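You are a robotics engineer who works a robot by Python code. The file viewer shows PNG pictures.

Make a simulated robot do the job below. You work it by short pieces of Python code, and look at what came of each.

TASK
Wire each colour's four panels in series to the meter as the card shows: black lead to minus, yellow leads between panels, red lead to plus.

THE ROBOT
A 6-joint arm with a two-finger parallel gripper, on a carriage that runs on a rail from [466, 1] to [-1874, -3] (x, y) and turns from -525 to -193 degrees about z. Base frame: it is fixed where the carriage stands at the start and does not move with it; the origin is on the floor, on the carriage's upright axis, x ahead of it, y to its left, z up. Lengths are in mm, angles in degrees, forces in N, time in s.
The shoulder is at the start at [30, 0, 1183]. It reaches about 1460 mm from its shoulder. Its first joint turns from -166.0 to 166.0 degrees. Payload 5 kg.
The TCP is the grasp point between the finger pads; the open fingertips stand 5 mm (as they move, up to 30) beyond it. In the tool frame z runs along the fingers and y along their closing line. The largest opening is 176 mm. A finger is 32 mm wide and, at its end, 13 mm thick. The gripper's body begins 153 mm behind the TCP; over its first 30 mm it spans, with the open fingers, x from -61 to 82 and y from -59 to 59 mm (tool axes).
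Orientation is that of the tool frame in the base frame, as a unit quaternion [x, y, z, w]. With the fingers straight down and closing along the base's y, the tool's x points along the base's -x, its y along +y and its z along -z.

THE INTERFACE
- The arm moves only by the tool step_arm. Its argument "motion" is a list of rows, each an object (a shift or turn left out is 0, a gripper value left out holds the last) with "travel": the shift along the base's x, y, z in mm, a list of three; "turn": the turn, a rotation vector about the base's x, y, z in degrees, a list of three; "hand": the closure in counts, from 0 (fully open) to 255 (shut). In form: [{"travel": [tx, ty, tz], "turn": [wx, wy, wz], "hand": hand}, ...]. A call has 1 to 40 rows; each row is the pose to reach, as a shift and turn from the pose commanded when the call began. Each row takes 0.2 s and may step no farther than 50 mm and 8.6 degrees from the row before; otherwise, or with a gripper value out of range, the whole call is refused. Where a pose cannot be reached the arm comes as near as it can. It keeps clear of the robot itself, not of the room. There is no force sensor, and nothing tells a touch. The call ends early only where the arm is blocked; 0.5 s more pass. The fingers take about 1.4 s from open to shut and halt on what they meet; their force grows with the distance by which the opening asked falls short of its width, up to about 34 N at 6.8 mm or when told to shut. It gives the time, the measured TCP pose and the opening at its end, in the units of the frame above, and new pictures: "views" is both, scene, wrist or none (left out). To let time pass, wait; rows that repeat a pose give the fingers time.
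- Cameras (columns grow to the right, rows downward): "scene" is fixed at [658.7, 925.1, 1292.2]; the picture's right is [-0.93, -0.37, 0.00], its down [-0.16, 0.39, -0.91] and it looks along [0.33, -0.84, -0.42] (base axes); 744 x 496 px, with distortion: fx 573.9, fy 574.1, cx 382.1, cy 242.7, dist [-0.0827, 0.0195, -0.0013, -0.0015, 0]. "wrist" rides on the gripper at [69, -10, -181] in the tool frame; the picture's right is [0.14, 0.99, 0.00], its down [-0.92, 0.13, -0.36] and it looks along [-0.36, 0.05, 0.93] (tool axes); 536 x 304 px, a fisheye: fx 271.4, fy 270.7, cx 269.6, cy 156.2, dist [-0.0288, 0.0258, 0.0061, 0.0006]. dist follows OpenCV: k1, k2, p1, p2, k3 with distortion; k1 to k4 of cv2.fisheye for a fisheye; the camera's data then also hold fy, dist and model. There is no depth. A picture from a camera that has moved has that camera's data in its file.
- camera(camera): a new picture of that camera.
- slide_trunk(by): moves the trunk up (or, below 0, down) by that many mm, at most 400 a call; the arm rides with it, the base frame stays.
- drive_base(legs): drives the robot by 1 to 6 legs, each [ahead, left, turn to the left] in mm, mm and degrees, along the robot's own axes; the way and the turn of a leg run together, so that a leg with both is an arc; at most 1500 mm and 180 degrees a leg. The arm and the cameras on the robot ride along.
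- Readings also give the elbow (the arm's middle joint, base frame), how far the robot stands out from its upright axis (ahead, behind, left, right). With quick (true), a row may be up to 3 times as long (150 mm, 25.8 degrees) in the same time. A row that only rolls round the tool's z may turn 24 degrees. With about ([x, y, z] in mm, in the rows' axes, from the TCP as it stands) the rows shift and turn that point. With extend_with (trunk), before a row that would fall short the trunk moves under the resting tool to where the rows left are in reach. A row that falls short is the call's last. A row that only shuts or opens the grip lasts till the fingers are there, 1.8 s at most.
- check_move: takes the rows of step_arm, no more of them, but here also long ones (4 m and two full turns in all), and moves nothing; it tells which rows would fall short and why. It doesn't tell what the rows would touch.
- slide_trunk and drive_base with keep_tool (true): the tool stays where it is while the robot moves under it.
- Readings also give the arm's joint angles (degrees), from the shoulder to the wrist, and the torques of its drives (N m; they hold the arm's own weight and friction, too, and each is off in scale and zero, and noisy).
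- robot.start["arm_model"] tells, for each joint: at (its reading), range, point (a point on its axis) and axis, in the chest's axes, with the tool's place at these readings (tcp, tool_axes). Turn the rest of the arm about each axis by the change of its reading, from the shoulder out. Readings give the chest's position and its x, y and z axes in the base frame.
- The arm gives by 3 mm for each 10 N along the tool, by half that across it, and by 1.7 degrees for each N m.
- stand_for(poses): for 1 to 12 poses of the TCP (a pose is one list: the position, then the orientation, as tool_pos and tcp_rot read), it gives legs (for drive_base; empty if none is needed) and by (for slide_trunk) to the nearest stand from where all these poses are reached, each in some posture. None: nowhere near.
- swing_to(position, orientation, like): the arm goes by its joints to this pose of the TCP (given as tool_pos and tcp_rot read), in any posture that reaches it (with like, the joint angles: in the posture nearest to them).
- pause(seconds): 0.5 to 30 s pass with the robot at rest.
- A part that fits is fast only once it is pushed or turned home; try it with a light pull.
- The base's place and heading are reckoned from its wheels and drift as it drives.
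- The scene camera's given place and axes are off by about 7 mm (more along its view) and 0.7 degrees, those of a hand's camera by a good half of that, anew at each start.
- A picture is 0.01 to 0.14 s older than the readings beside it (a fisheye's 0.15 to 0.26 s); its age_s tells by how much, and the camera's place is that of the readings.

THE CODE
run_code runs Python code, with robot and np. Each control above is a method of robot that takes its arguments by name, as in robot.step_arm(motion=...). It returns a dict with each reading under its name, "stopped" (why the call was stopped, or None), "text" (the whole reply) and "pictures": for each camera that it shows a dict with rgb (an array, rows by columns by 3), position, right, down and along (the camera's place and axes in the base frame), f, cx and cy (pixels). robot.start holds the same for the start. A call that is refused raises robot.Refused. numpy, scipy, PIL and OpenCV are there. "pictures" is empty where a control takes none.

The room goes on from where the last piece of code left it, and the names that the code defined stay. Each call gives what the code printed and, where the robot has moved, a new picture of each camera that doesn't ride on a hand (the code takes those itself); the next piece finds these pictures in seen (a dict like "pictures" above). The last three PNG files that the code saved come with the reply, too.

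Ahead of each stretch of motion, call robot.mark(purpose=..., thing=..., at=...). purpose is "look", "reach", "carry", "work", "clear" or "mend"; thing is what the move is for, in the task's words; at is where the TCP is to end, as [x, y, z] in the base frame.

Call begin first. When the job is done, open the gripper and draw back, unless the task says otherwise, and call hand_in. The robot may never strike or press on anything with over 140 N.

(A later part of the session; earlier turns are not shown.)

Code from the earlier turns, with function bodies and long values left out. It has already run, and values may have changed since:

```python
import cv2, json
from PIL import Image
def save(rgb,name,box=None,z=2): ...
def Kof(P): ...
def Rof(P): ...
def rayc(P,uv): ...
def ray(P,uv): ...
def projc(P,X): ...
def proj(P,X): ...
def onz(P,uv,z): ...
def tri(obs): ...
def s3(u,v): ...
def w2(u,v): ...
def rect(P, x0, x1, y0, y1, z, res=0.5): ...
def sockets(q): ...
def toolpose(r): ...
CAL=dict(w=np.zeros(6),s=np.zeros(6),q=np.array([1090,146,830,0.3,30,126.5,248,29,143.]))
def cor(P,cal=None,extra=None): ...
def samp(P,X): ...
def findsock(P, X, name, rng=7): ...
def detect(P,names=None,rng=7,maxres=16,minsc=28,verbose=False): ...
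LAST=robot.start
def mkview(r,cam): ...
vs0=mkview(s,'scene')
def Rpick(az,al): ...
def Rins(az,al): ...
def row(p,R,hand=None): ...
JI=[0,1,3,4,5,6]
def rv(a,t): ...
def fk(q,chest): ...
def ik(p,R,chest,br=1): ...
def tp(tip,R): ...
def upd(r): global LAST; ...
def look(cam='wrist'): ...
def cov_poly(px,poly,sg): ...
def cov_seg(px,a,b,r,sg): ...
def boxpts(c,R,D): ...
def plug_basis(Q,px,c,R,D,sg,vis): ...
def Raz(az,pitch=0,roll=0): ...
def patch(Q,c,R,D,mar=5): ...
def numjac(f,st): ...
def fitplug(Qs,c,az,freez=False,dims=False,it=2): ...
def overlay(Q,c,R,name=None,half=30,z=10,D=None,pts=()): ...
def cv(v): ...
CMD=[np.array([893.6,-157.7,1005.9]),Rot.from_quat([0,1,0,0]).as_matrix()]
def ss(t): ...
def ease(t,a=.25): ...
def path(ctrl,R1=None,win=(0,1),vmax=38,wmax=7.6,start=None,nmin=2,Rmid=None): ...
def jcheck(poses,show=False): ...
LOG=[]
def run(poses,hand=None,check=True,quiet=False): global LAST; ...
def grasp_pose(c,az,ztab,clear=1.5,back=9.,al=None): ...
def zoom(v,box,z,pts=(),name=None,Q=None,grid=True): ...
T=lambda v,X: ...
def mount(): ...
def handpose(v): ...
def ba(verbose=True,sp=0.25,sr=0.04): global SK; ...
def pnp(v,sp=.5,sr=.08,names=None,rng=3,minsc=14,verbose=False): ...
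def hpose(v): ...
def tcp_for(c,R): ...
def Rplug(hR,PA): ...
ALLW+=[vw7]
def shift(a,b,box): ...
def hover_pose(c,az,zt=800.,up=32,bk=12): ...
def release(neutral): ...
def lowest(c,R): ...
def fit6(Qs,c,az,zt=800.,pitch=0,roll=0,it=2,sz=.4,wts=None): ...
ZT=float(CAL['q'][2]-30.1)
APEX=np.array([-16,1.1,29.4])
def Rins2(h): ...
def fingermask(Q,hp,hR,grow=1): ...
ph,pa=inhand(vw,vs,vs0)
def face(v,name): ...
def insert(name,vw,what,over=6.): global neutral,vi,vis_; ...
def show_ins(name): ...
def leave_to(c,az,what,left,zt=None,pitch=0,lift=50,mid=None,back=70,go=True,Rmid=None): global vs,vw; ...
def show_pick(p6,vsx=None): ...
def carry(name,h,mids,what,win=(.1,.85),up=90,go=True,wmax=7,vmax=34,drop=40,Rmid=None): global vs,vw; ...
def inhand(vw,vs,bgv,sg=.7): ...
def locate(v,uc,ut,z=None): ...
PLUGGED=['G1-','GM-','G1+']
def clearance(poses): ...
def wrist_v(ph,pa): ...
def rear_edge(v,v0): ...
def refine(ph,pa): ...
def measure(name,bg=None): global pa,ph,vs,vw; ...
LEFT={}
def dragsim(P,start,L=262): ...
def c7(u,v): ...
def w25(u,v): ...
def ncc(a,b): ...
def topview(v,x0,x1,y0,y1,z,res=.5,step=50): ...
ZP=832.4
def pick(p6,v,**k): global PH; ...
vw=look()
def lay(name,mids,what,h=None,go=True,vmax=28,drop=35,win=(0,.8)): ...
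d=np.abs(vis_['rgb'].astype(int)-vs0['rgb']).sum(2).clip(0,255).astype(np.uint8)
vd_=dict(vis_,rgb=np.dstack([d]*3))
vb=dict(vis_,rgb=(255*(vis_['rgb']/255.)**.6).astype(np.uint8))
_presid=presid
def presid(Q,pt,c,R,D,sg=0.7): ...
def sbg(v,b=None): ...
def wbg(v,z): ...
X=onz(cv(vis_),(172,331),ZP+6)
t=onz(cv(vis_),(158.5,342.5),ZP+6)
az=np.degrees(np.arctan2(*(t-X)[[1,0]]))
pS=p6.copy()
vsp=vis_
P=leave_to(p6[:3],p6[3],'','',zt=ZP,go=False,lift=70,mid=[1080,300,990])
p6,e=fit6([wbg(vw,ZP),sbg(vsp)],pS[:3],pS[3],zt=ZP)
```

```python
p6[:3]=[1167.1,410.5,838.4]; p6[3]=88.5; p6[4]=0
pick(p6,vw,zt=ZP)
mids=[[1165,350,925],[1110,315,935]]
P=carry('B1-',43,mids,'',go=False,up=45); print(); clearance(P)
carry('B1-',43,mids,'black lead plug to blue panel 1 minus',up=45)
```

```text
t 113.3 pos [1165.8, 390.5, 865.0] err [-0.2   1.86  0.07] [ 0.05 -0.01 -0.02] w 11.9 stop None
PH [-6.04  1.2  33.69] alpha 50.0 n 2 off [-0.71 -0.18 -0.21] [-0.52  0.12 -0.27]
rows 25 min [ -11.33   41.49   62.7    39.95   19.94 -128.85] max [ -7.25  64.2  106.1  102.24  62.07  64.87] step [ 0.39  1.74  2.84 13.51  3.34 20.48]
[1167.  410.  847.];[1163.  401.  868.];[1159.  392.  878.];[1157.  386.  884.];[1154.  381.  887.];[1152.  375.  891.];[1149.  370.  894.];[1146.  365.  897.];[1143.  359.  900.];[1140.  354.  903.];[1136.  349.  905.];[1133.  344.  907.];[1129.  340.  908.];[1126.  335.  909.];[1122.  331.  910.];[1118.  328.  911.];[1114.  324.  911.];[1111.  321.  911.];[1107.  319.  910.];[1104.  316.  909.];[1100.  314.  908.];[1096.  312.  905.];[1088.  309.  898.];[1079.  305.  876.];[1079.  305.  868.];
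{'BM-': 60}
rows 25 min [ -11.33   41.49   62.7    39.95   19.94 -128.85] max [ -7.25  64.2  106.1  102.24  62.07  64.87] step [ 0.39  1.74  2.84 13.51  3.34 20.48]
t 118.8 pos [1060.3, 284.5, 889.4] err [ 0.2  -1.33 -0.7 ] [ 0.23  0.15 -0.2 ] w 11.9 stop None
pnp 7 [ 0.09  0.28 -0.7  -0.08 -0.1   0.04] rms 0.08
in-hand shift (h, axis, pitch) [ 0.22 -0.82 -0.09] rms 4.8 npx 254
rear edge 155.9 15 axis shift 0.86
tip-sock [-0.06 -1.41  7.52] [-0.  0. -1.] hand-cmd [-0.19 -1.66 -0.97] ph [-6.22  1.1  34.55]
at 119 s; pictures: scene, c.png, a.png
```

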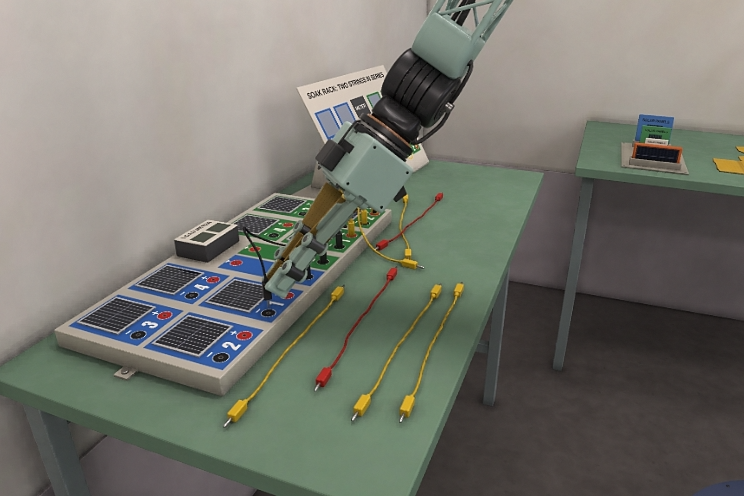

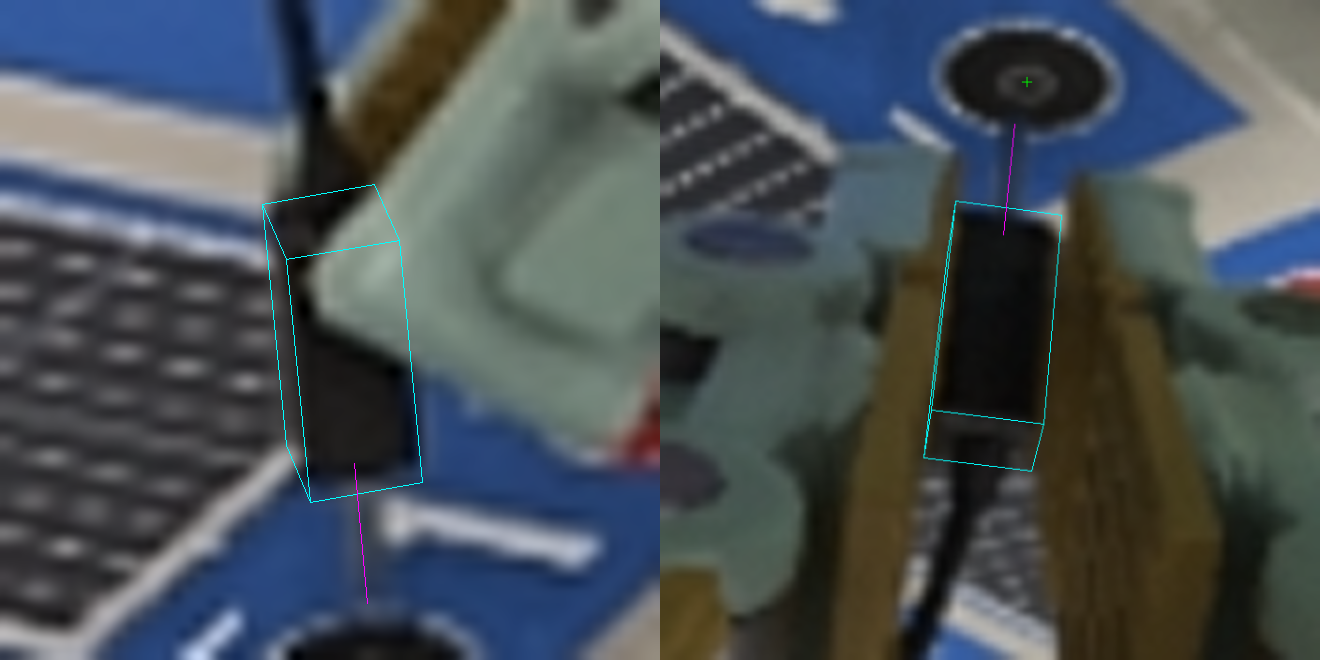

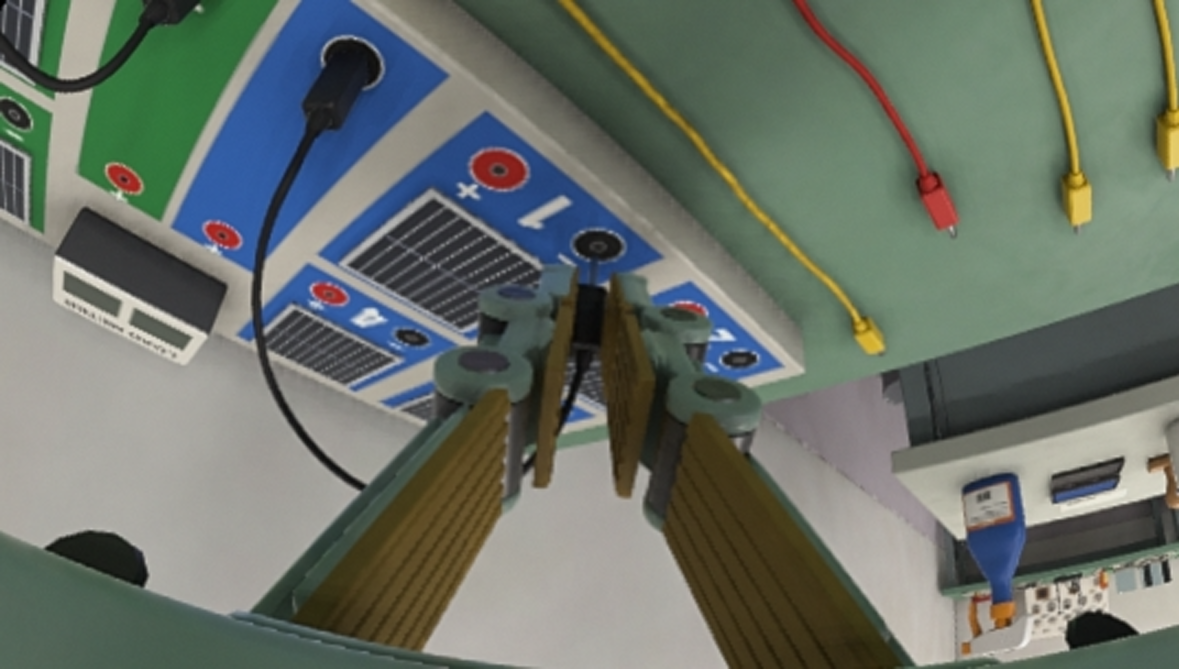

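```python
PH,PA=ph-pa*.4,pa
insert('B1-',vw,'black lead plug into blue panel 1 minus'); PLUGGED.append('B1-'); show_ins('B1-')
zoom(vis_,(200,190,380,330),6,name='a.png');
```

```text
corr [0.06 1.41] entered: give [-0.16  1.45  2.46]
pressed: give [0.67 1.03 4.76] dT2 11.6
pulled: give [ 2.14  2.42 -2.84] rise 0.4 px [-0.19 -0.26] face [-0.4   0.25  0.76] dT2 -6.2 t 121.6
at 122 s; pictures: scene, b.png, a.png
```

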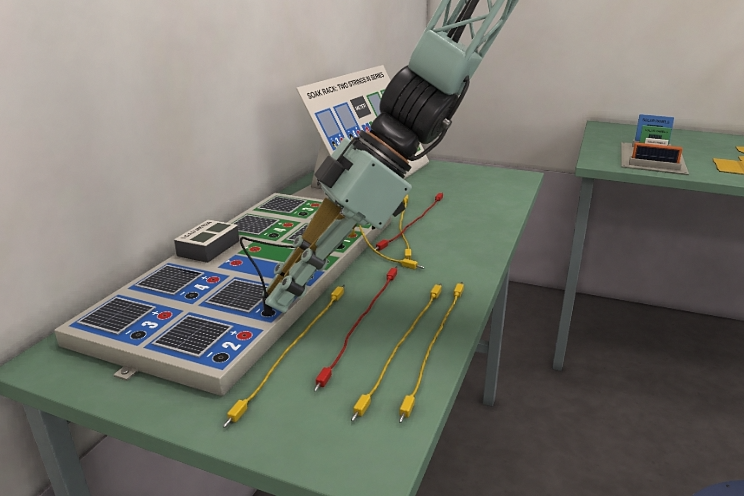

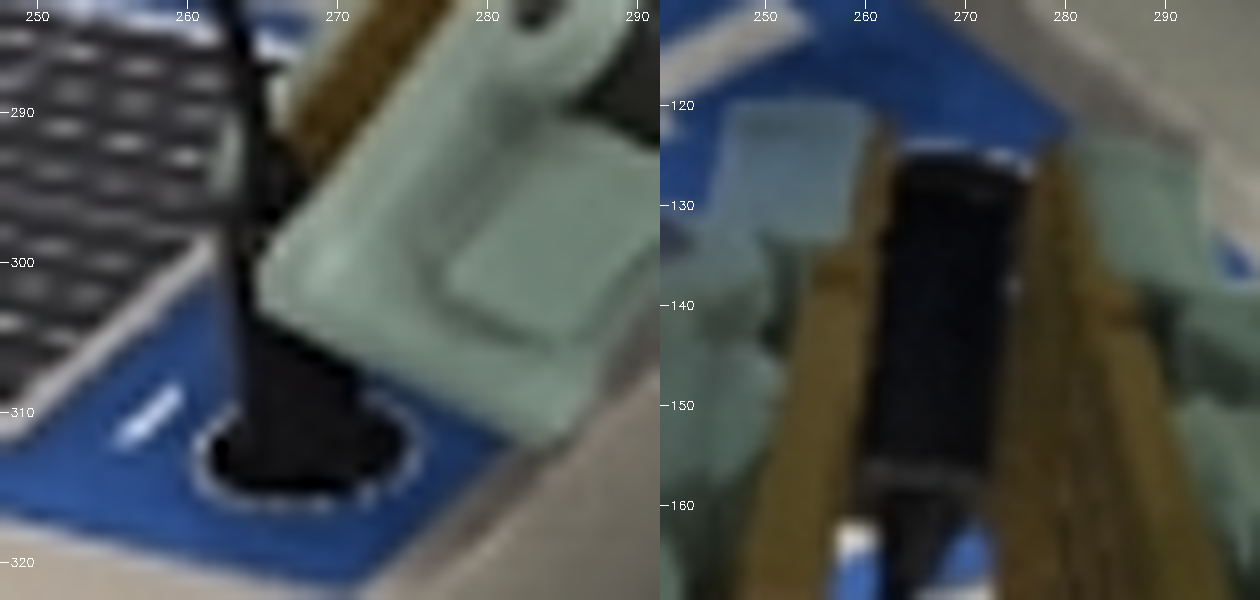

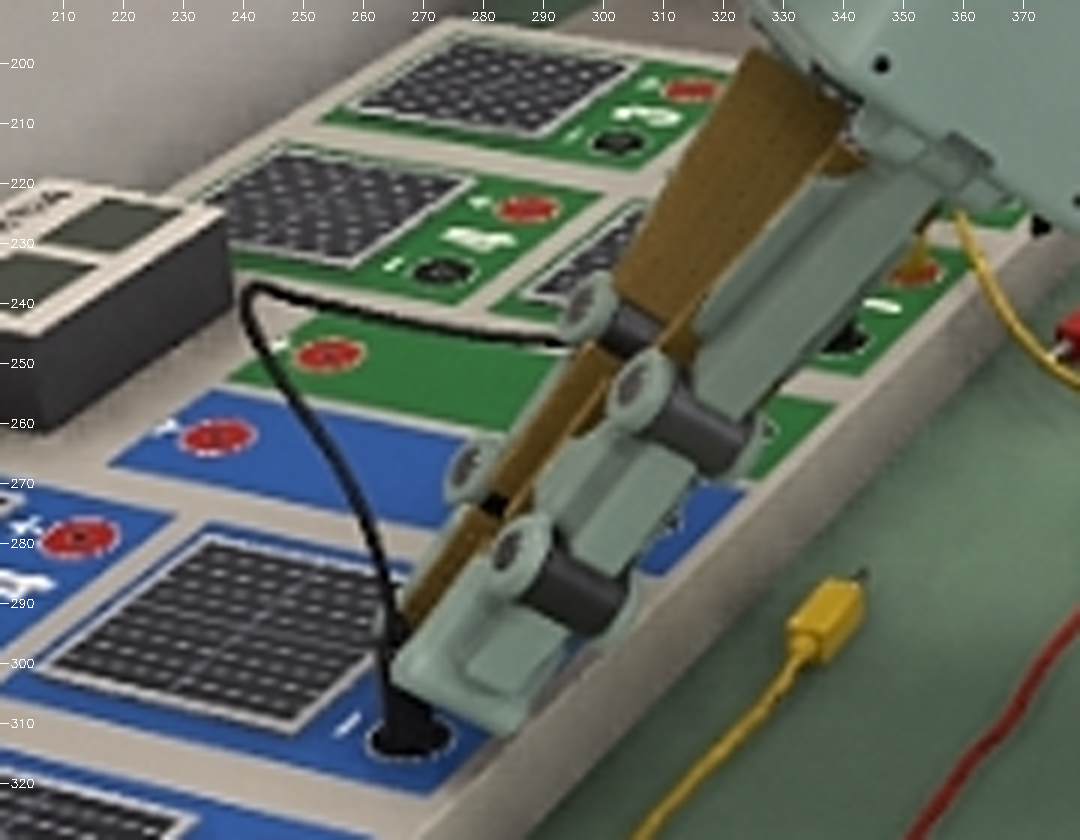

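```python
Image.fromarray(np.hstack([topview(vis_,980,1120,400,540,829.6,.2,10),topview(vis_,980,1120,400,540,ZT+6,.2,10)])).save('a.png')
p6,e=fit6([cv(vis_)],LEFT['Y6b'][:3],91,zt=ZT); print(p6,e)
print([ (l[2]['grip_width']) for l in LOG[:4]])
```

```text
[1017.22  483.55  806.05   91.16   -0.1    -5.52] 11.755516717622047
[32.6, 32.6, 12.0, 12.0]
at 122 s; pictures: a.png
```

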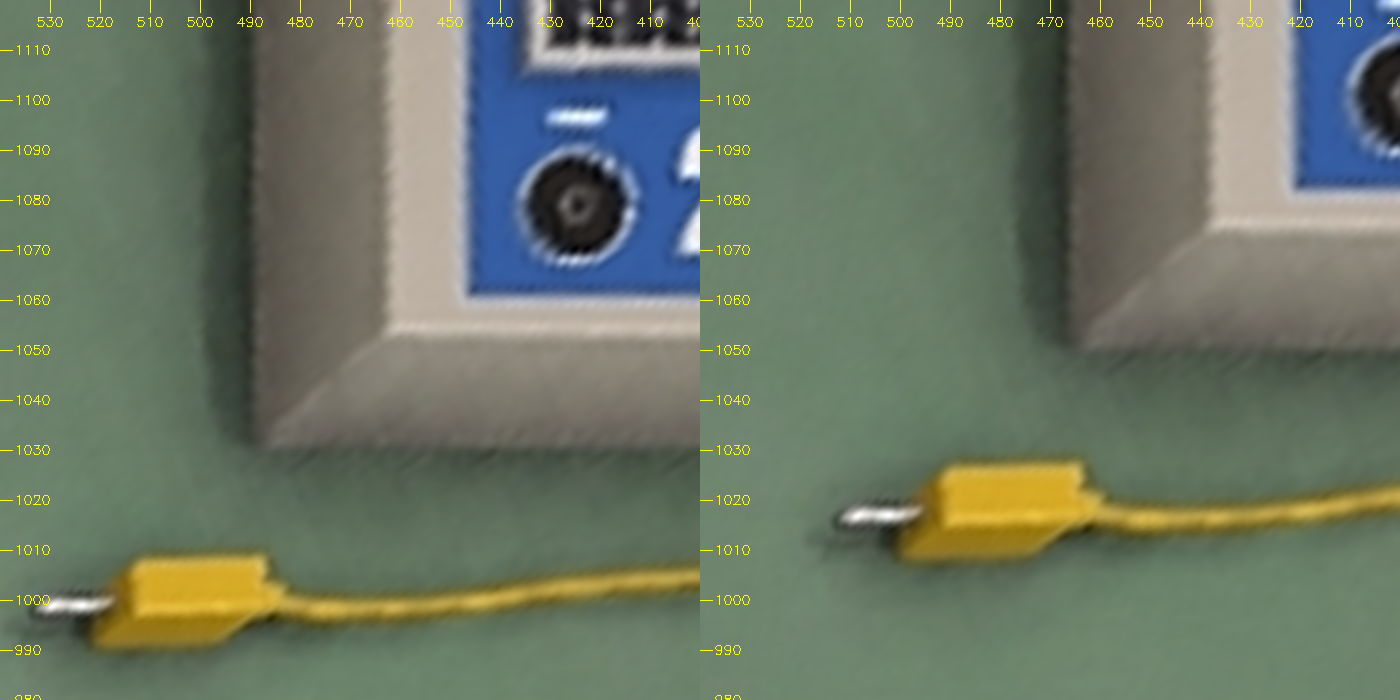

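```python
pS=p6.copy(); vsp=vis_; OPEN=219
P=leave_to(pS[:3]+[-2,0,0],82,'','',go=False,lift=40,mid=[980,330,950]); print(); clearance(P[2:])
leave_to(pS[:3]+[-2,0,0],82,'yellow lead plug','black lead plug in blue panel 1 minus',lift=40,mid=[980,330,950]); OPEN=210
Q=cv(vw); hp,hR=hpose(vw)
def openmask(Q,hp,hR,w):
    m=np.zeros(Q['rgb'].shape[:2],np.uint8)
    for sgn in (-1,1):
        B=np.array([(a,1.1+sgn*b,z) for a in(-16.5,16.5) for b in(w/2,w/2+12) for z in(-30,29.6)])
        cv2.fillConvexPoly(m,cv2.convexHull(np.round(proj(Q,hp+B@hR.T)*16).astype(np.int32)),1,8,4)
    return 1-cv2.dilate(m,np.ones((3,3),np.uint8))
Q['mask']=openmask(Q,hp,hR,LAST['grip_width'])
p6,e=fit6([Q,cv(vsp)],pS[:3],pS[3],zt=ZT); print(p6,e); show_pick(p6,vsp)
```

```text
rows 27 min [ -13.8    38.06   94.4    52.62   20.3  -133.53] max [ -9.96  52.22 109.24 106.48  47.18  47.32] step [ 0.93  2.43  1.61  8.93  2.12 15.62]
[1078.16  305.56  861.31];[1066.41  295.99  884.34];[1054.22  291.7   907.92];[1050.25  292.23  914.59];[1047.58  293.41  918.17];[1045.26  295.05  920.51];[1042.86  297.44  922.27];[1040.38  300.58  923.5 ];[1037.83  304.48  924.21];[1035.23  309.11  924.44];[1032.61  314.45  924.2 ];[1029.99  320.49  923.51];[1027.39  327.18  922.41];[1024.85  334.47  920.91];[1022.39  342.33  919.04];[1020.05  350.68  916.8 ];[1017.85  359.46  914.21];[1015.82  368.6   911.28];[1013.98  378.01  908.  ];[1012.35  387.6   904.37];[1010.94  397.27  900.39];[1009.76  406.92  896.01];[1008.87  417.15  890.8 ];[1008.54  429.79  883.04];[1009.96  449.76  864.24];[1012.12  461.88  839.72];[1012.46  463.94  830.77];
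{'BM-': 70, 'B1-': 50}
rows 27 min [ -13.8    38.06   94.4    52.62   20.3  -133.53] max [ -9.96  52.22 109.24 106.48  47.18  47.32] step [ 0.93  2.43  1.61  8.93  2.12 15.62]
t 128.5 pos [1008.1, 452.4, 862.3] err [-1.57  0.42  0.37] [-0.18 -0.02  0.02] w 24.9 stop None
pnp 2 [ 0.05 -0.17  0.49  0.01 -0.04 -0.02] rms 0.13
[1016.76  482.38  805.89   91.41    0.07   -3.77] 11.07499354587949
at 128 s; pictures: scene, a.png, b.png
```

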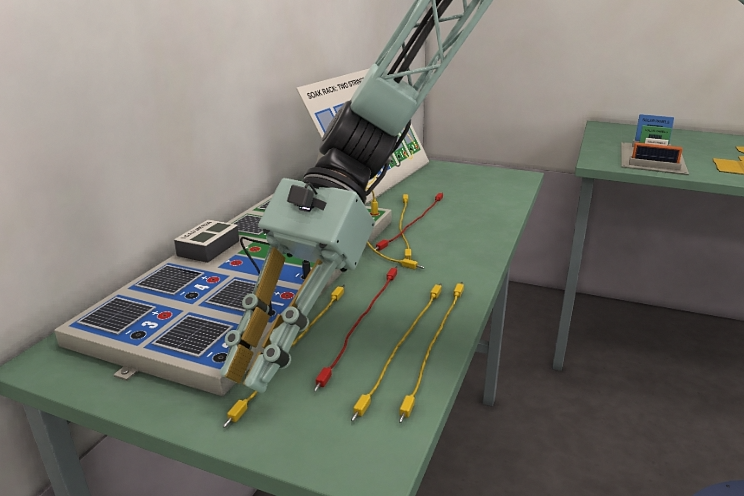

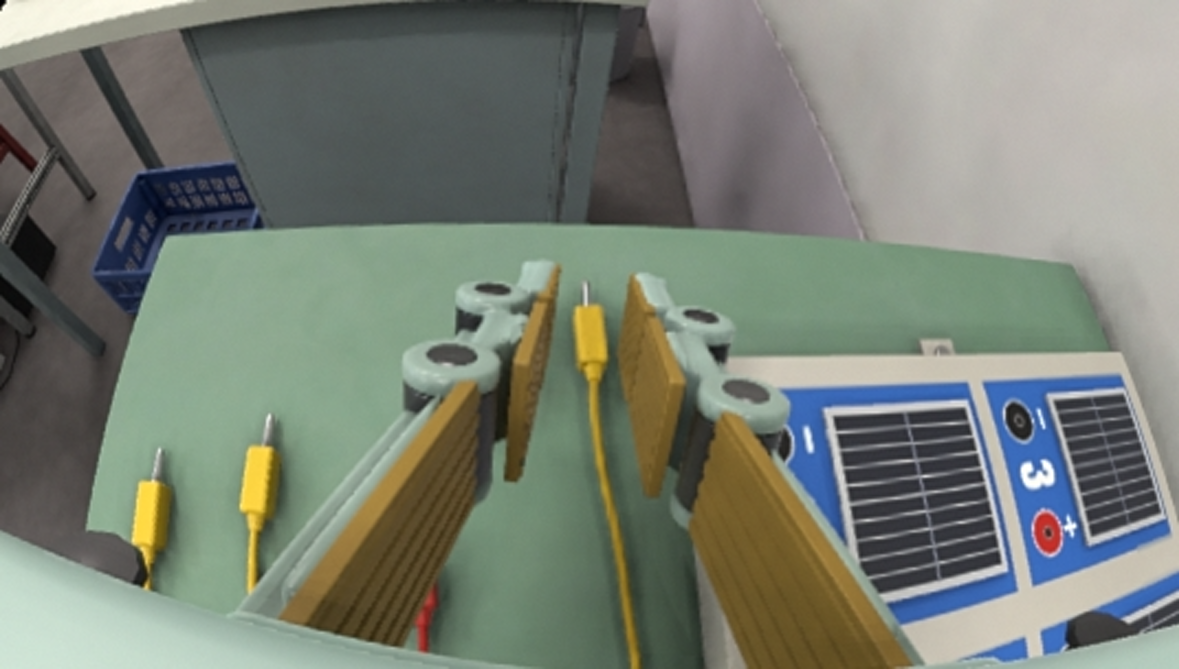

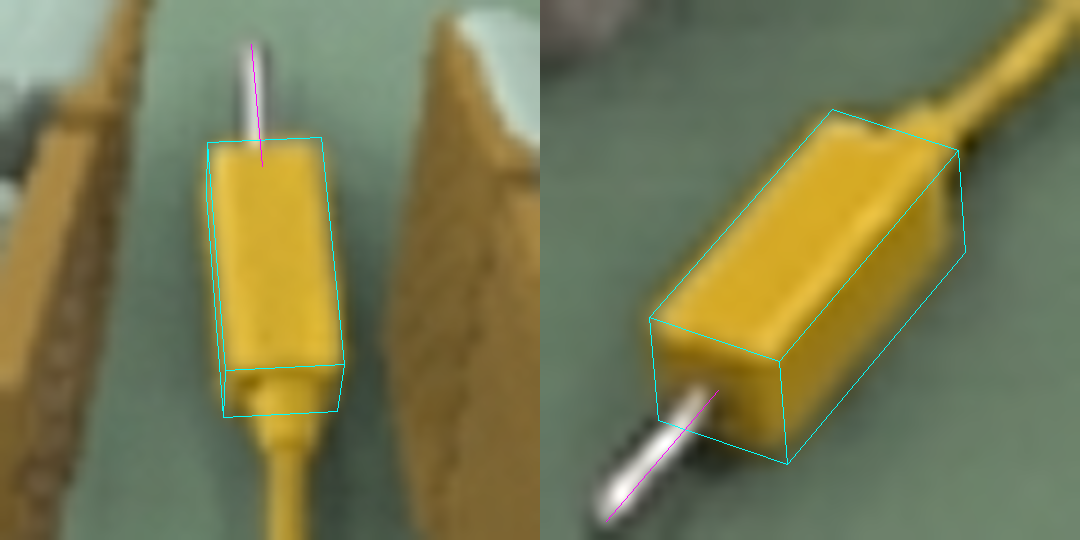

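```python
p6[0]-=1.1; p6[3]=82; p6[4]=0
pick(p6,vw); assert 10.5<LAST['grip_width']<13.5
Ri=Rins2(38); top=tcp_for([1150,150,1140],Ri)
P=path([CMD[0]+[-15,0,260],[1000,430,1270],[1210,480,1210],[1140,280,1190],top],Ri,win=(.08,.75),vmax=34); print(jcheck(P,True))
for q,Rq in P: print((q+Rq@PH).round(),end=';')
robot.mark(purpose='carry',thing='yellow lead',at=top.tolist())
run(P); vw=look(); vs=look('scene'); pnp(vw,verbose=True); save(vw['rgb'],'a.png',None,2.2)
```

```text
t 130.6 pos [1015.0, 462.1, 831.8] err [ 2.44  1.4  -0.54] [ 0.08 -0.    0.13] w 12.1 stop None
PH [-6.13  1.2  33.67] alpha 50.0 n 3 off [-1.32  0.02 -0.12] [ 0.46  0.21 -0.11]
rows 33 min [-18.33  30.83  71.17  21.91  31.98 -69.69] max [-0.09 54.7  94.02 82.3  54.13 57.67] step [ 2.28  2.31  2.49  5.4   3.06 11.16]
True
[1016.  483.  814.];[1015.  482.  839.];[1014.  482.  872.];[1013.  481.  905.];[1013.  480.  938.];[1014.  478.  970.];[1017.  476. 1003.];[1021.  474. 1029.];[1026.  471. 1050.];[1031.  469. 1069.];[1038.  466. 1086.];[1045.  463. 1101.];[1053.  460. 1115.];[1062.  457. 1127.];[1071.  453. 1138.];[1080.  449. 1147.];[1089.  444. 1155.];[1098.  439. 1161.];[1107.  433. 1166.];[1116.  426. 1171.];[1125.  419. 1174.];[1132.  410. 1176.];[1139.  401. 1177.];[1146.  390. 1178.];[1153.  374. 1177.];[1160.  345. 1174.];[1163.  312. 1168.];[1163.  280. 1163.];[1160.  247. 1157.];[1157.  215. 1151.];[1153.  182. 1146.];[1151.  158. 1142.];[1150.  150. 1140.];t 137.7 pos [1130.2, 132.9, 1160.6] err [ 0.63  0.26 -1.75] [-0.17  0.28 -0.27] w 12.1 stop None
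pnp 7 [-0.09  0.21 -1.1  -0.07  0.05  0.05] rms 0.13
at 138 s; pictures: scene, a.png
```

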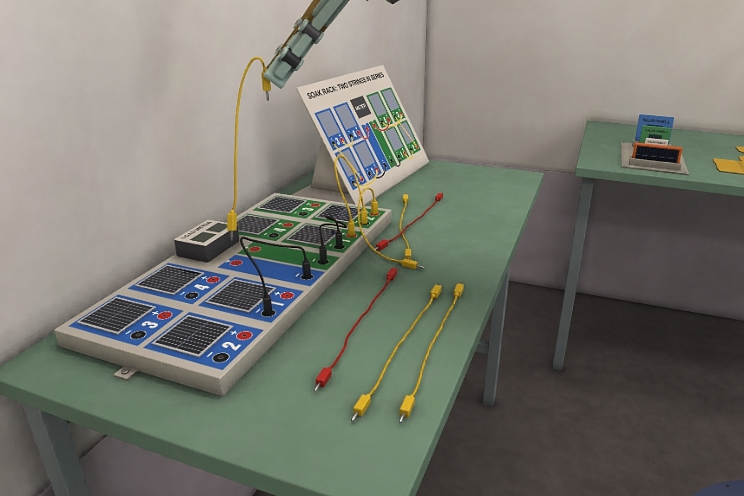

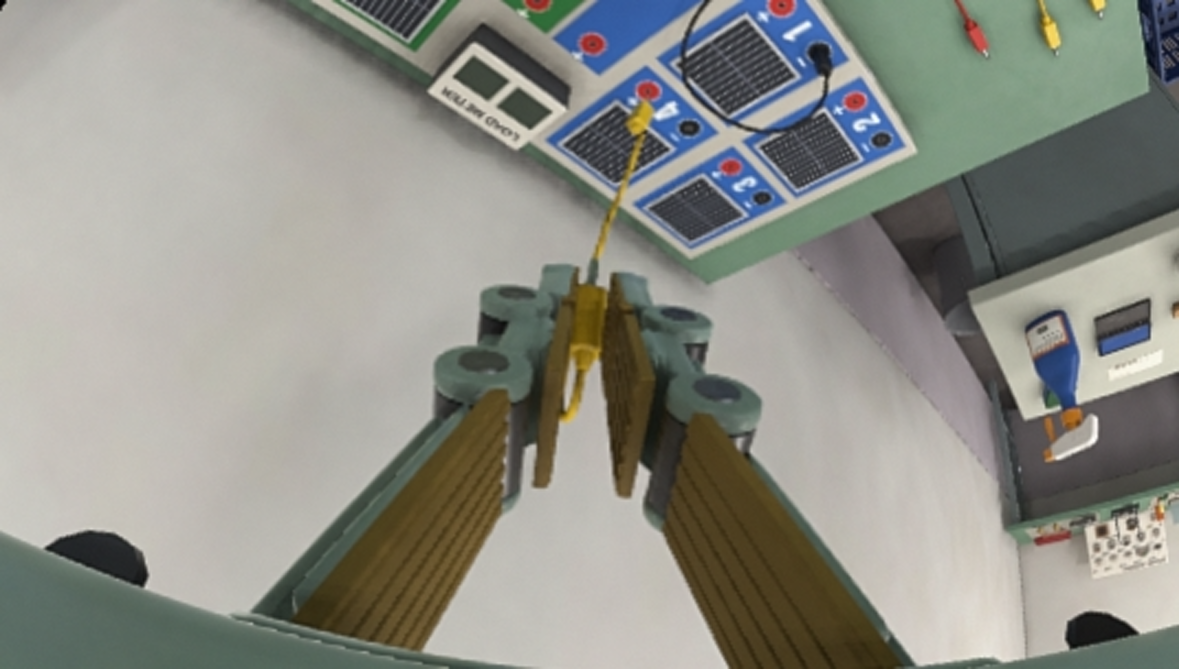

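```python
vw=look(); vs=look('scene'); pnp(vw)
def w22(u,v): return ((u+.5)/2.2-.5,(v+.5)/2.2-.5)
print(tri([(cv(vs),(232,220)),(cv(vw),w22(640,118))]))
def curve3d(va,pa_,vb,pb_):
    # match two image polylines of one lead by ray distance
    from scipy.interpolate import interp1d
    def dense(p,n): p=np.array(p,float); s=np.r_[0,np.cumsum(np.linalg.norm(np.diff(p,axis=0),axis=1))]; return interp1d(s,p,axis=0,kind='quadratic')(np.linspace(0,s[-1],n))
    A=dense(pa_,9);B=dense(pb_,150); Qa,Qb=cv(va),cv(vb); out=[]
    for i,a in enumerate(A):
        res=[tri([(Qa,a),(Qb,b)]) for b in B]; c=[np.abs(e).sum()+8*abs(j/149-i/8) for j,(X,e) in enumerate(res)]; out.append(res[int(np.argmin(c))][0].round())
    return np.array(out)
print(curve3d(vs,[(266,297),(262,277),(252,257),(242,243),(243,237),(260,240),(285,244),(298,249),(305,261)],vw,[w22(*p) for p in [(825,70),(824,97),(803,123),(770,132),(730,122),(697,97),(683,60),(690,25),(710,0)]]))
Image.fromarray(np.hstack([zoom(vs,(215,45,295,245),4),zoom(vw,(250,30,330,190),5)])).save('a.png')
```

```text
(array([1192.33,  213.01,  925.47]), [array([0.5, 0.3]), array([-0.2,  0.5])])
[[1080.  305.  856.]
 [1084.  303.  882.]
 [1094.  299.  905.]
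 [1116.  291.  919.]
 [1154.  239.  915.]
 [1145.  205.  894.]
 [1122.  191.  887.]
 [1101.  186.  883.]
 [1094.  189.  865.]]
at 142 s; pictures: a.png
```

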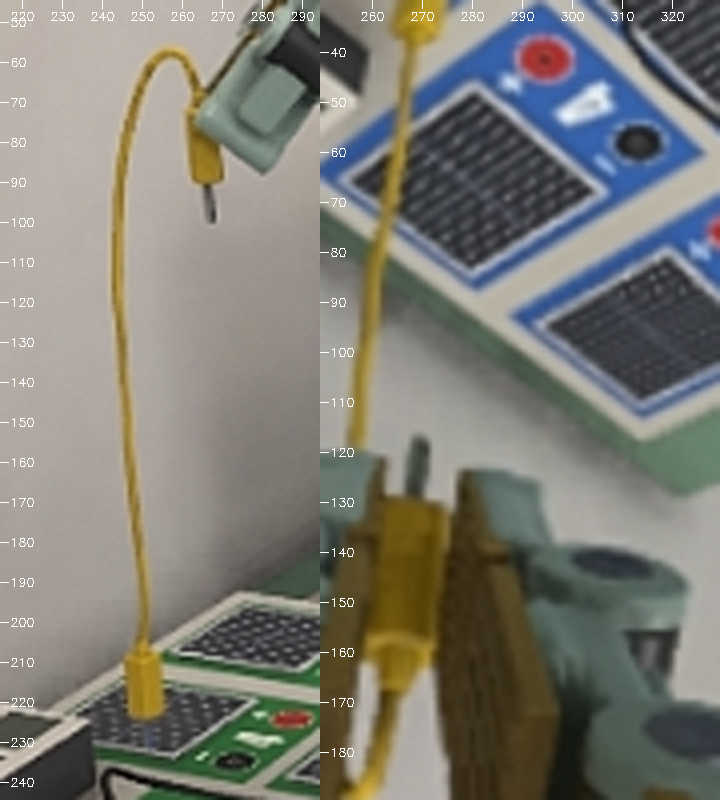

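```python
print(tri([(cv(vs),(251,216)),(cv(vw),(269,33))]))
BG=vs
lay('B3+',[[1150,95,1110],[1165,105,1040],[1205,270,980]],'yellow lead plug to blue panel 3 plus',h=40)
```

```text
(array([1190.71,  165.77,  916.54]), [array([-1.1, -0.7]), array([ 0.6, -1.3])])
rows 17 min [-13.74  30.98  83.68  43.6   18.14 -85.58] max [  1.73  51.74  91.04  65.98  34.43 -68.8 ] step [1.38 1.58 0.94 2.48 1.41 3.42]
[1150.  144. 1137.];[1152.  130. 1123.];[1157.  126. 1098.];[1163.  136. 1074.];[1169.  152. 1054.];[1175.  171. 1036.];[1181.  191. 1019.];[1187.  212. 1004.];[1192.  233.  989.];[1197.  255.  974.];[1201.  277.  959.];[1206.  298.  943.];[1210.  319.  927.];[1214.  339.  910.];[1217.  358.  891.];[1219.  368.  874.];[1219.  369.  868.];
{}
t 145.4 pos [1198.8, 351.1, 889.0] err [-0.21  0.1  -1.03] [ 0.04 -0.06 -0.05] w 12.1 stop None
pnp 5 [-1.21 -1.08  1.05  0.03 -0.29 -0.09] rms 0.12
in-hand shift (h, axis, pitch) [-0.58 -1.07 -0.39] rms 5.9 npx 230
rear edge 156.1 17 axis shift 0.68
tip-sock [ 0.26 -1.81  7.71] [-0. -0. -1.] hand-cmd [ 0.6  -1.26 -1.22] ph [-6.03  1.1  33.72]
at 145 s; pictures: scene, c.png, a.png
```

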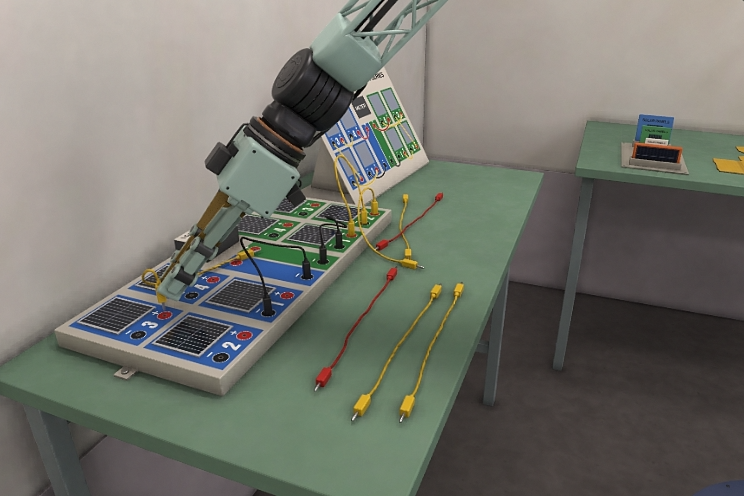

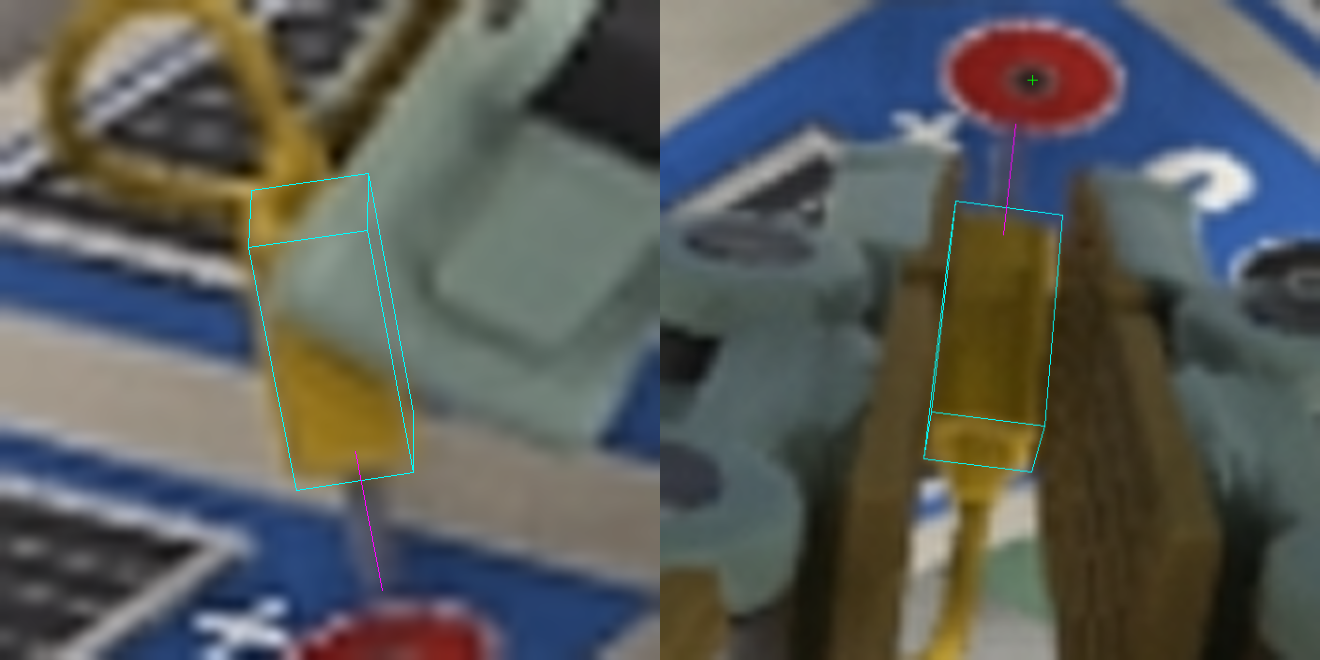

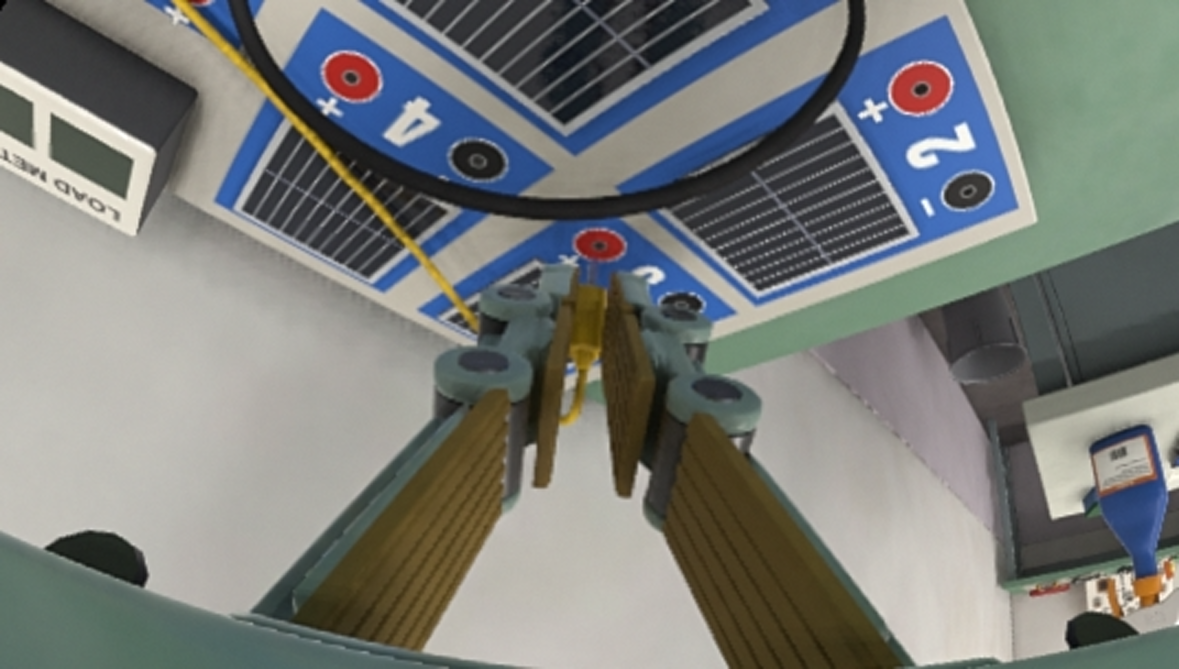

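```python
PH,PA=ph,pa; PH[1]=.9
def seatcheck(name):
    # disc centre against the plug's rear edge in the wrist picture, in mm of gap
    hp,hR=hpose(vi); v0=wrist_v(PH,PA)[1]; e,s_=rear_edge(vi,v0); true=(SK[name]-hp)@hR-PA*13.5; k=wrist_v(true+PA,PA)[1]-wrist_v(true,PA)[1]
    print('gap under the plug %.1f mm'%(-(e+.25-wrist_v(true,PA)[1])/k))
insert('B3+',vw,'yellow lead plug into blue panel 3 plus'); PLUGGED.append('B3+'); show_ins('B3+'); seatcheck('B3+')
zoom(vis_,(190,215,290,295),12,name='a.png');
```

```text
corr [-0.4   1.95] entered: give [0.4  0.43 2.51]
pressed: give [-0.42 -0.34  5.31] dT2 9.8
pulled: give [ 0.7   0.89 -2.39] rise 0.3 px [-0.16 -0.01] face [ 0.01  0.1  -0.4 ] dT2 -6.3 t 148.4
gap under the plug 3.0 mm
at 148 s; pictures: scene, b.png, a.png
```

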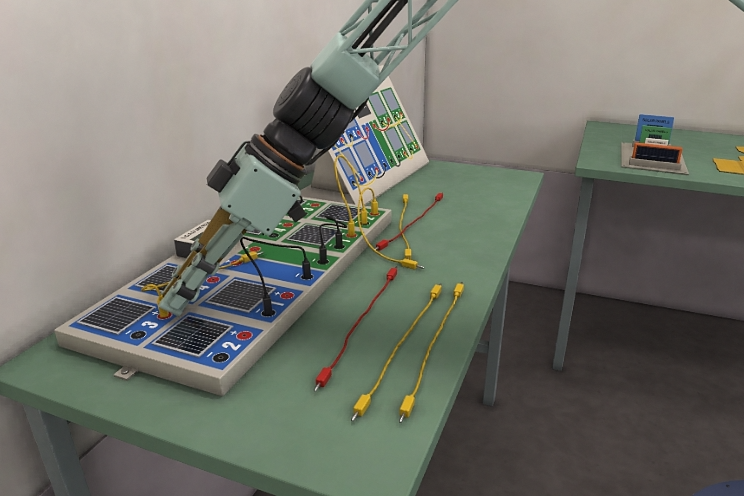

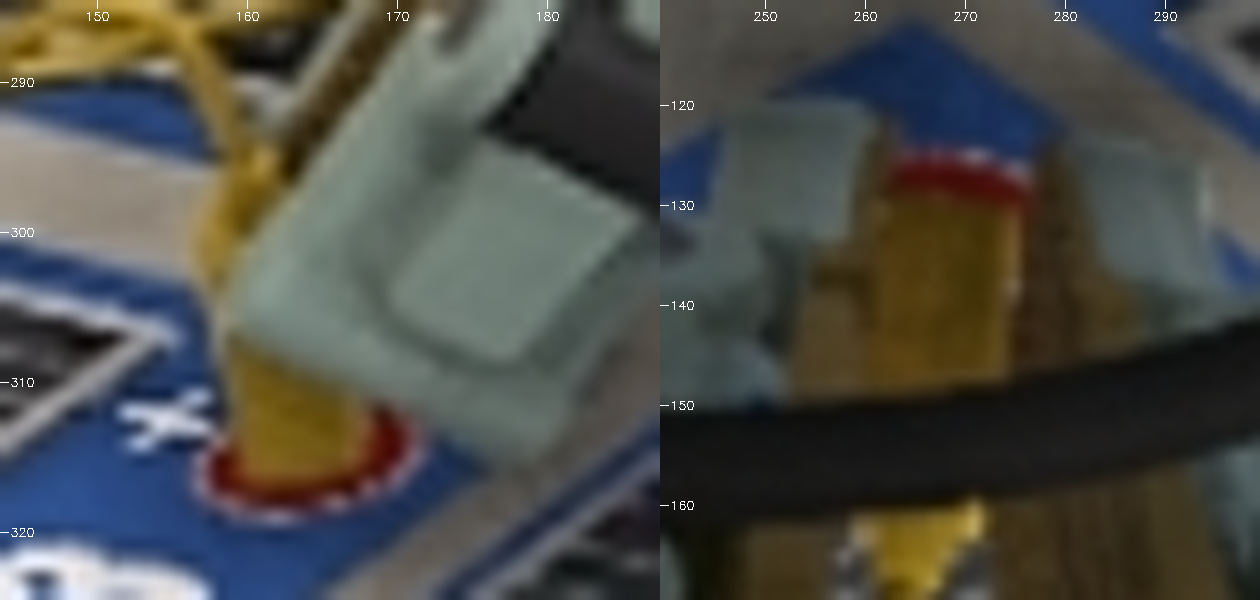

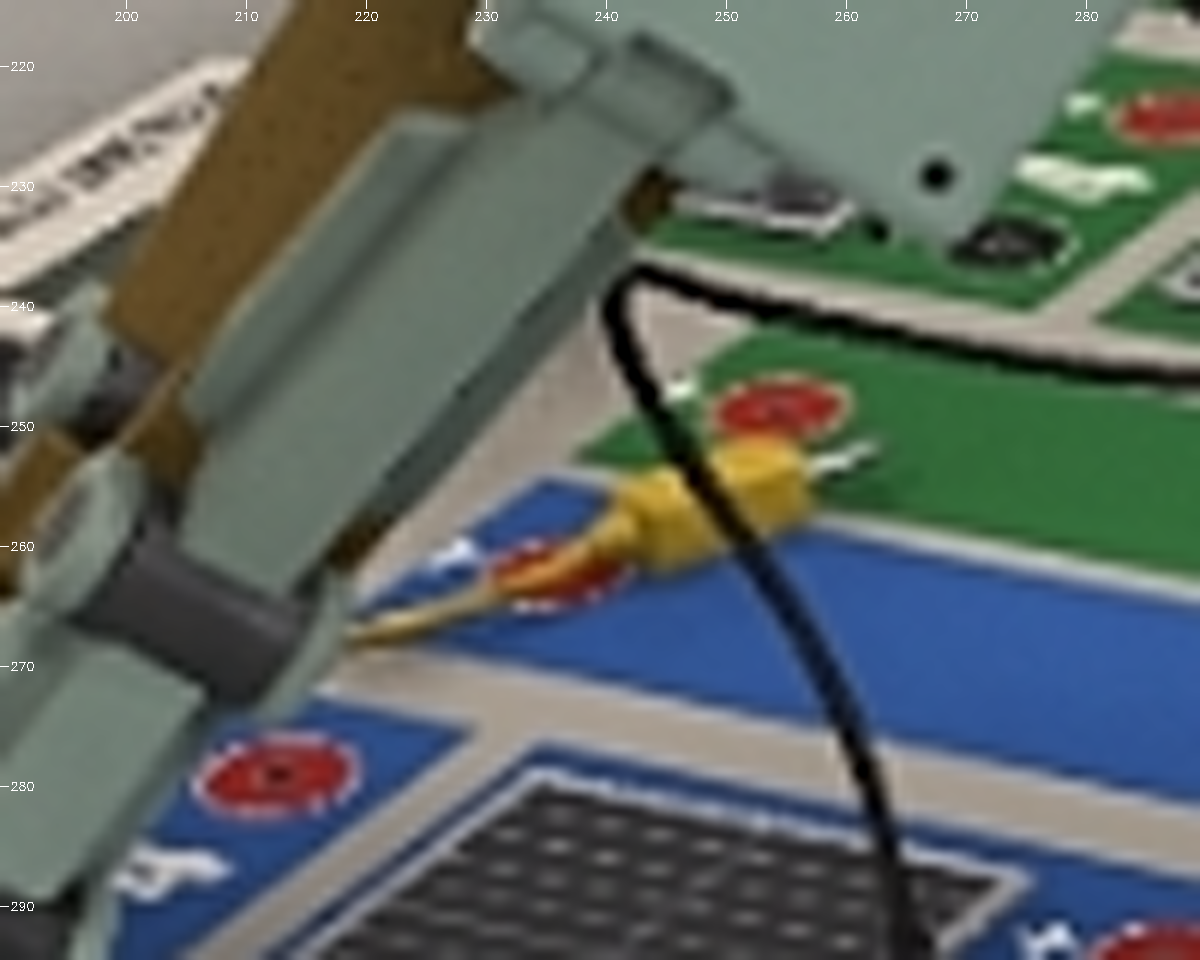

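```python
ZR=float(CAL['q'][2])-.2
X=onz(cv(vis_),(248.5,256.5),ZR+6); t=onz(cv(vis_),(262,252),ZR+6); az=np.degrees(np.arctan2(*(t-X)[[1,0]])); print(X,az)
pS,e=fit6([sbg(vis_,BG)],X,az,zt=ZR); print(pS,e); vsp=vis_; bgp=BG
for u in [(207.6,262.2),(238.3,241.6),(176.3,254.8)]: print('meter foot',onz(cv(vs0),u,ZR))
for u in [(205.9,245.5),(238.3,225),(174.3,239.6)]: print('meter top',onz(cv(vs0),u,ZR+32))
overlay(cv(vis_),pS[:3],Raz(*pS[3:]),'b.png',half=22,z=15);
```

```text
[1203.84  163.59  835.47] -116.76198498999305
[1202.1   165.93  836.65 -113.19    0.52  -12.14] 16.971934171172176
meter foot [1265.68  199.57  829.47]
meter foot [1264.65  105.94  829.47]
meter foot [1337.03  196.17  829.47]
meter top [1265.22  198.5   861.47]
meter top [1264.44  100.58  861.47]
meter top [1333.32  198.99  861.47]
at 148 s; pictures: b.png
```

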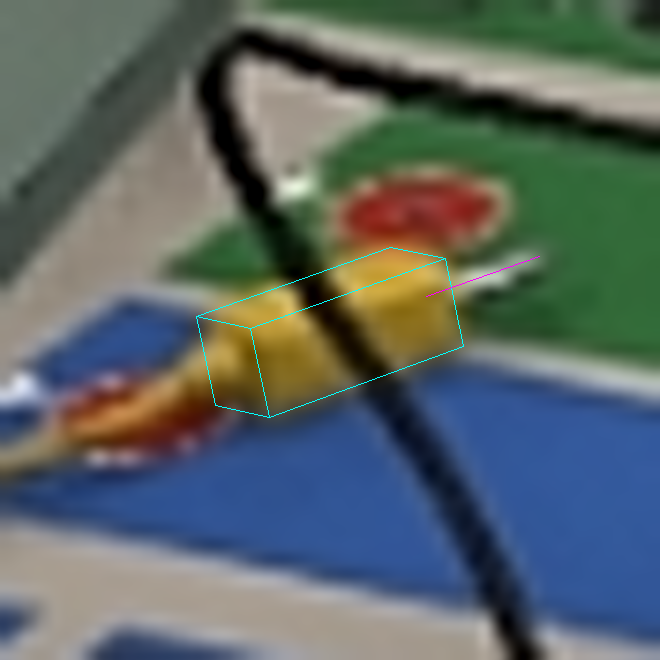

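```python
METER=np.array([(x,y,z) for x in np.linspace(1265,1335,8) for y in np.linspace(102,200,11) for z in(845,861.5)])
for bx,bz in [(280,1082),(300,1082),(300,1040)]:
    ch=np.array([bx,0,bz]); print('--- base',bx,bz)
    for n,p,R in [('pk',(1206,175,831),Rpick(-112,50)),('pkhov',(1210,185,865),Rpick(-112,50)),('pk90',(880,407,801),Rpick(90,50)),('pk90',(828,390,801),Rpick(90,50)),('pk-90',(841,100,801),Rpick(-90,50)),('pk-90',(997,-326,801),Rpick(-90,50)),('pk180',(960,400,801),Rpick(180,45))]:
        print(n,p,ik(np.array(p)-R@APEX,R,ch))
    for n,h in [('B4-',45),('B3-',50),('B2+',55),('B2+',-15),('B2-',60),('B1+',45),('B1+',-20),('B4+',40),('BM+',40),('G3-',40),('G3+',30),('G4-',-30)]:
        R=Rins(h,50); print(n,h,ik(SK[n]+[0,0,13.5]-R@PH,R,ch))
print('wall',[onz(cv(vs0),u,ZT) for u in [(0,367),(50,332),(300,178)]])
```

```text
--- base 280 1082
pk (1206, 175, 831) [-22.96  73.21  40.78 -33.88 103.47 -41.66]
pkhov (1210, 185, 865) [-23.36  72.77  37.53 -34.2  106.74 -43.48]
pk90 (880, 407, 801) [-13.79  45.03 128.9   98.69  48.82   7.83]
pk90 (828, 390, 801) [-13.35  44.17 135.66 103.22  49.97   0.2 ]
pk-90 (841, 100, 801) [-34.62  46.53 121.16 -48.28  57.63 -11.98]
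pk-90 (997, -326, 801) [  4.87  47.92 115.37 -80.89  50.62 -21.74]
pk180 (960, 400, 801) [-24.02  62.28  68.86  16.73  91.2   17.85]
B4- 45 [ -10.3    44.63  106.97  105.37   22.31 -134.49]
B3- 50 [ -17.66   46.72  101.11   98.59   20.36 -125.03]
B2+ 55 [ -15.19   40.29  120.1   116.84   27.47 -152.26]
B2+ -15 [-38.73  41.67 115.74 -96.27  31.42 143.57]
B2- 60 [ -18.42   41.53  116.17  109.88   26.98 -146.29]
B1+ 45 [  -7.44   38.43  126.5   126.8    29.3  -161.12]
B1+ -20 [ -31.32   39.55  122.59 -106.39   31.53  152.77]
B4+ 40 [  -7.37   43.65  109.8   112.27   22.   -139.95]
BM+ 40 [  -2.11   43.39  110.56  106.83   24.36 -139.17]
G3- 40 [  16.89   44.96  106.02   83.18   32.84 -131.49]
G3+ 30 [  19.04   44.16  108.32   92.33   29.07 -134.09]
G4- -30 [ -13.97   43.19  111.12 -100.8    27.02  138.55]
--- base 300 1082
pk (1206, 175, 831) [-23.38  70.54  47.26 -33.18 100.51 -39.19]
pkhov (1210, 185, 865) [-23.79  69.83  44.58 -33.33 103.55 -40.78]
pk90 (880, 407, 801) [-14.28  44.66 131.32 100.94  49.13   5.13]
pk90 (828, 390, 801) [-13.87  44.   138.04 105.51  50.52  -2.58]
pk-90 (841, 100, 801) [-35.65  46.07 123.27 -48.15  56.68 -10.35]
pk-90 (997, -326, 801) [  5.02  47.26 118.02 -82.65  50.3  -19.2 ]
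pk180 (960, 400, 801) [-24.51  60.82  72.62  17.06  88.9   17.53]
B4- 45 [ -10.58   43.67  109.72  109.85   22.73 -139.07]
B3- 50 [ -18.11   45.72  103.89  103.78   20.47 -130.16]
B2+ 55 [ -15.67   39.54  122.6   120.34   28.17 -155.7 ]
B2+ -15 [-39.8   41.01 117.79 -97.45  31.98 146.12]
B2- 60 [ -18.96   40.74  118.67  113.62   27.43 -149.93]
B1+ 45 [  -7.7    37.77  129.    129.62   30.38 -164.09]
B1+ -20 [ -32.28   38.92  124.77 -107.71   32.26  155.41]
B4+ 40 [  -7.58   42.72  112.52  116.54   22.66 -144.37]
BM+ 40 [  -2.17   42.47  113.29  110.64   24.92 -143.31]
G3- 40 [  17.34   44.02  108.72   85.51   32.88 -134.74]
G3+ 30 [  19.55   43.26  110.93   94.91   29.41 -137.58]
G4- -30 [ -14.36   42.31  113.76 -103.7    27.55  142.22]
--- base 300 1040
pk (1206, 175, 831) [-23.38  68.36  47.07 -33.44 102.49 -40.52]
pkhov (1210, 185, 865) [-23.79  67.87  43.9  -33.71 105.74 -42.29]
pk90 (880, 407, 801) [-14.28  40.39 131.46  97.37  48.47  10.56]
pk90 (828, 390, 801) [-13.87  39.29 138.19 101.79  49.44   3.21]
pk-90 (841, 100, 801) [-35.65  42.22 123.4  -46.44  59.21 -13.58]
pk-90 (997, -326, 801) [  5.02  43.64 118.14 -79.81  50.83 -23.68]
pk180 (960, 400, 801) [-24.51  58.34  72.55  17.06  91.34  18.27]
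B4- 45 [ -10.58   40.56  109.25  101.39   21.76 -129.93]
B3- 50 [ -18.11   42.78  103.42   94.64   19.93 -120.42]
B2+ 55 [ -15.67   35.92  122.1   113.17   26.31 -147.64]
B2+ -15 [-39.8   37.6  117.31 -91.18  31.69 138.74]
B2- 60 [ -18.96   37.28  118.18  106.27   26.08 -141.69]
B1+ 45 [  -7.7    33.81  128.47  123.1    27.71 -156.63]
B1+ -20 [ -32.28   35.19  124.26 -101.06   31.2   147.59]
B4+ 40 [  -7.58   39.51  112.05  108.06   21.26 -135.23]
BM+ 40 [  -2.17   39.23  112.81  102.78   23.85 -134.67]
G3- 40 [  17.34   40.93  108.25   80.1    33.33 -128.28]
G3+ 30 [  19.55   40.1   110.46   88.45   29.3  -130.17]
G4- -30 [-14.36  39.05 113.29 -96.55  26.89 134.17]
wall [array([1378.57,  531.33,  799.57]), array([1386.21,  439.13,  799.57]), array([1382.81, -351.48,  799.57])]
at 148 s; pictures: none, as the robot has not moved
```

```python
vY6=[v for v in ALLW if abs(v['tp'][1]-452.4)<.1][0]; vK=[v for v in ALLW if abs(v['tp'][1]-380.4)<.1][0]
print([onz(cv(vY6),w22(*u),0) for u in [(650,25),(672,120),(692,222)]],[onz(cv(vK),w22(*u),0) for u in [(642,10),(648,170)]])
save(robot.camera(camera='scene')['pictures']['scene']['rgb'],'a.png',(150,0,450,260),4)
v=vis_; q=np.array(LAST['joint angles'])[JI]; wc=CMD[0]-CMD[1][:,2]*333; print(wc,proj(cv(v),wc),np.linalg.norm(wc-v['position'])/574)
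```

```text
[array([1392.53, 2127.48,    0.  ]), array([1388.9 , 1610.67,    0.  ]), array([1383.74, 1238.88,    0.  ])] [array([1392.06, 2254.67,    0.  ]), array([1378.99, 1391.16,    0.  ])]
[1034.33  215.11 1123.41] [[313.33 104.72]] 1.429929087728028
at 148 s; pictures: a.png
```

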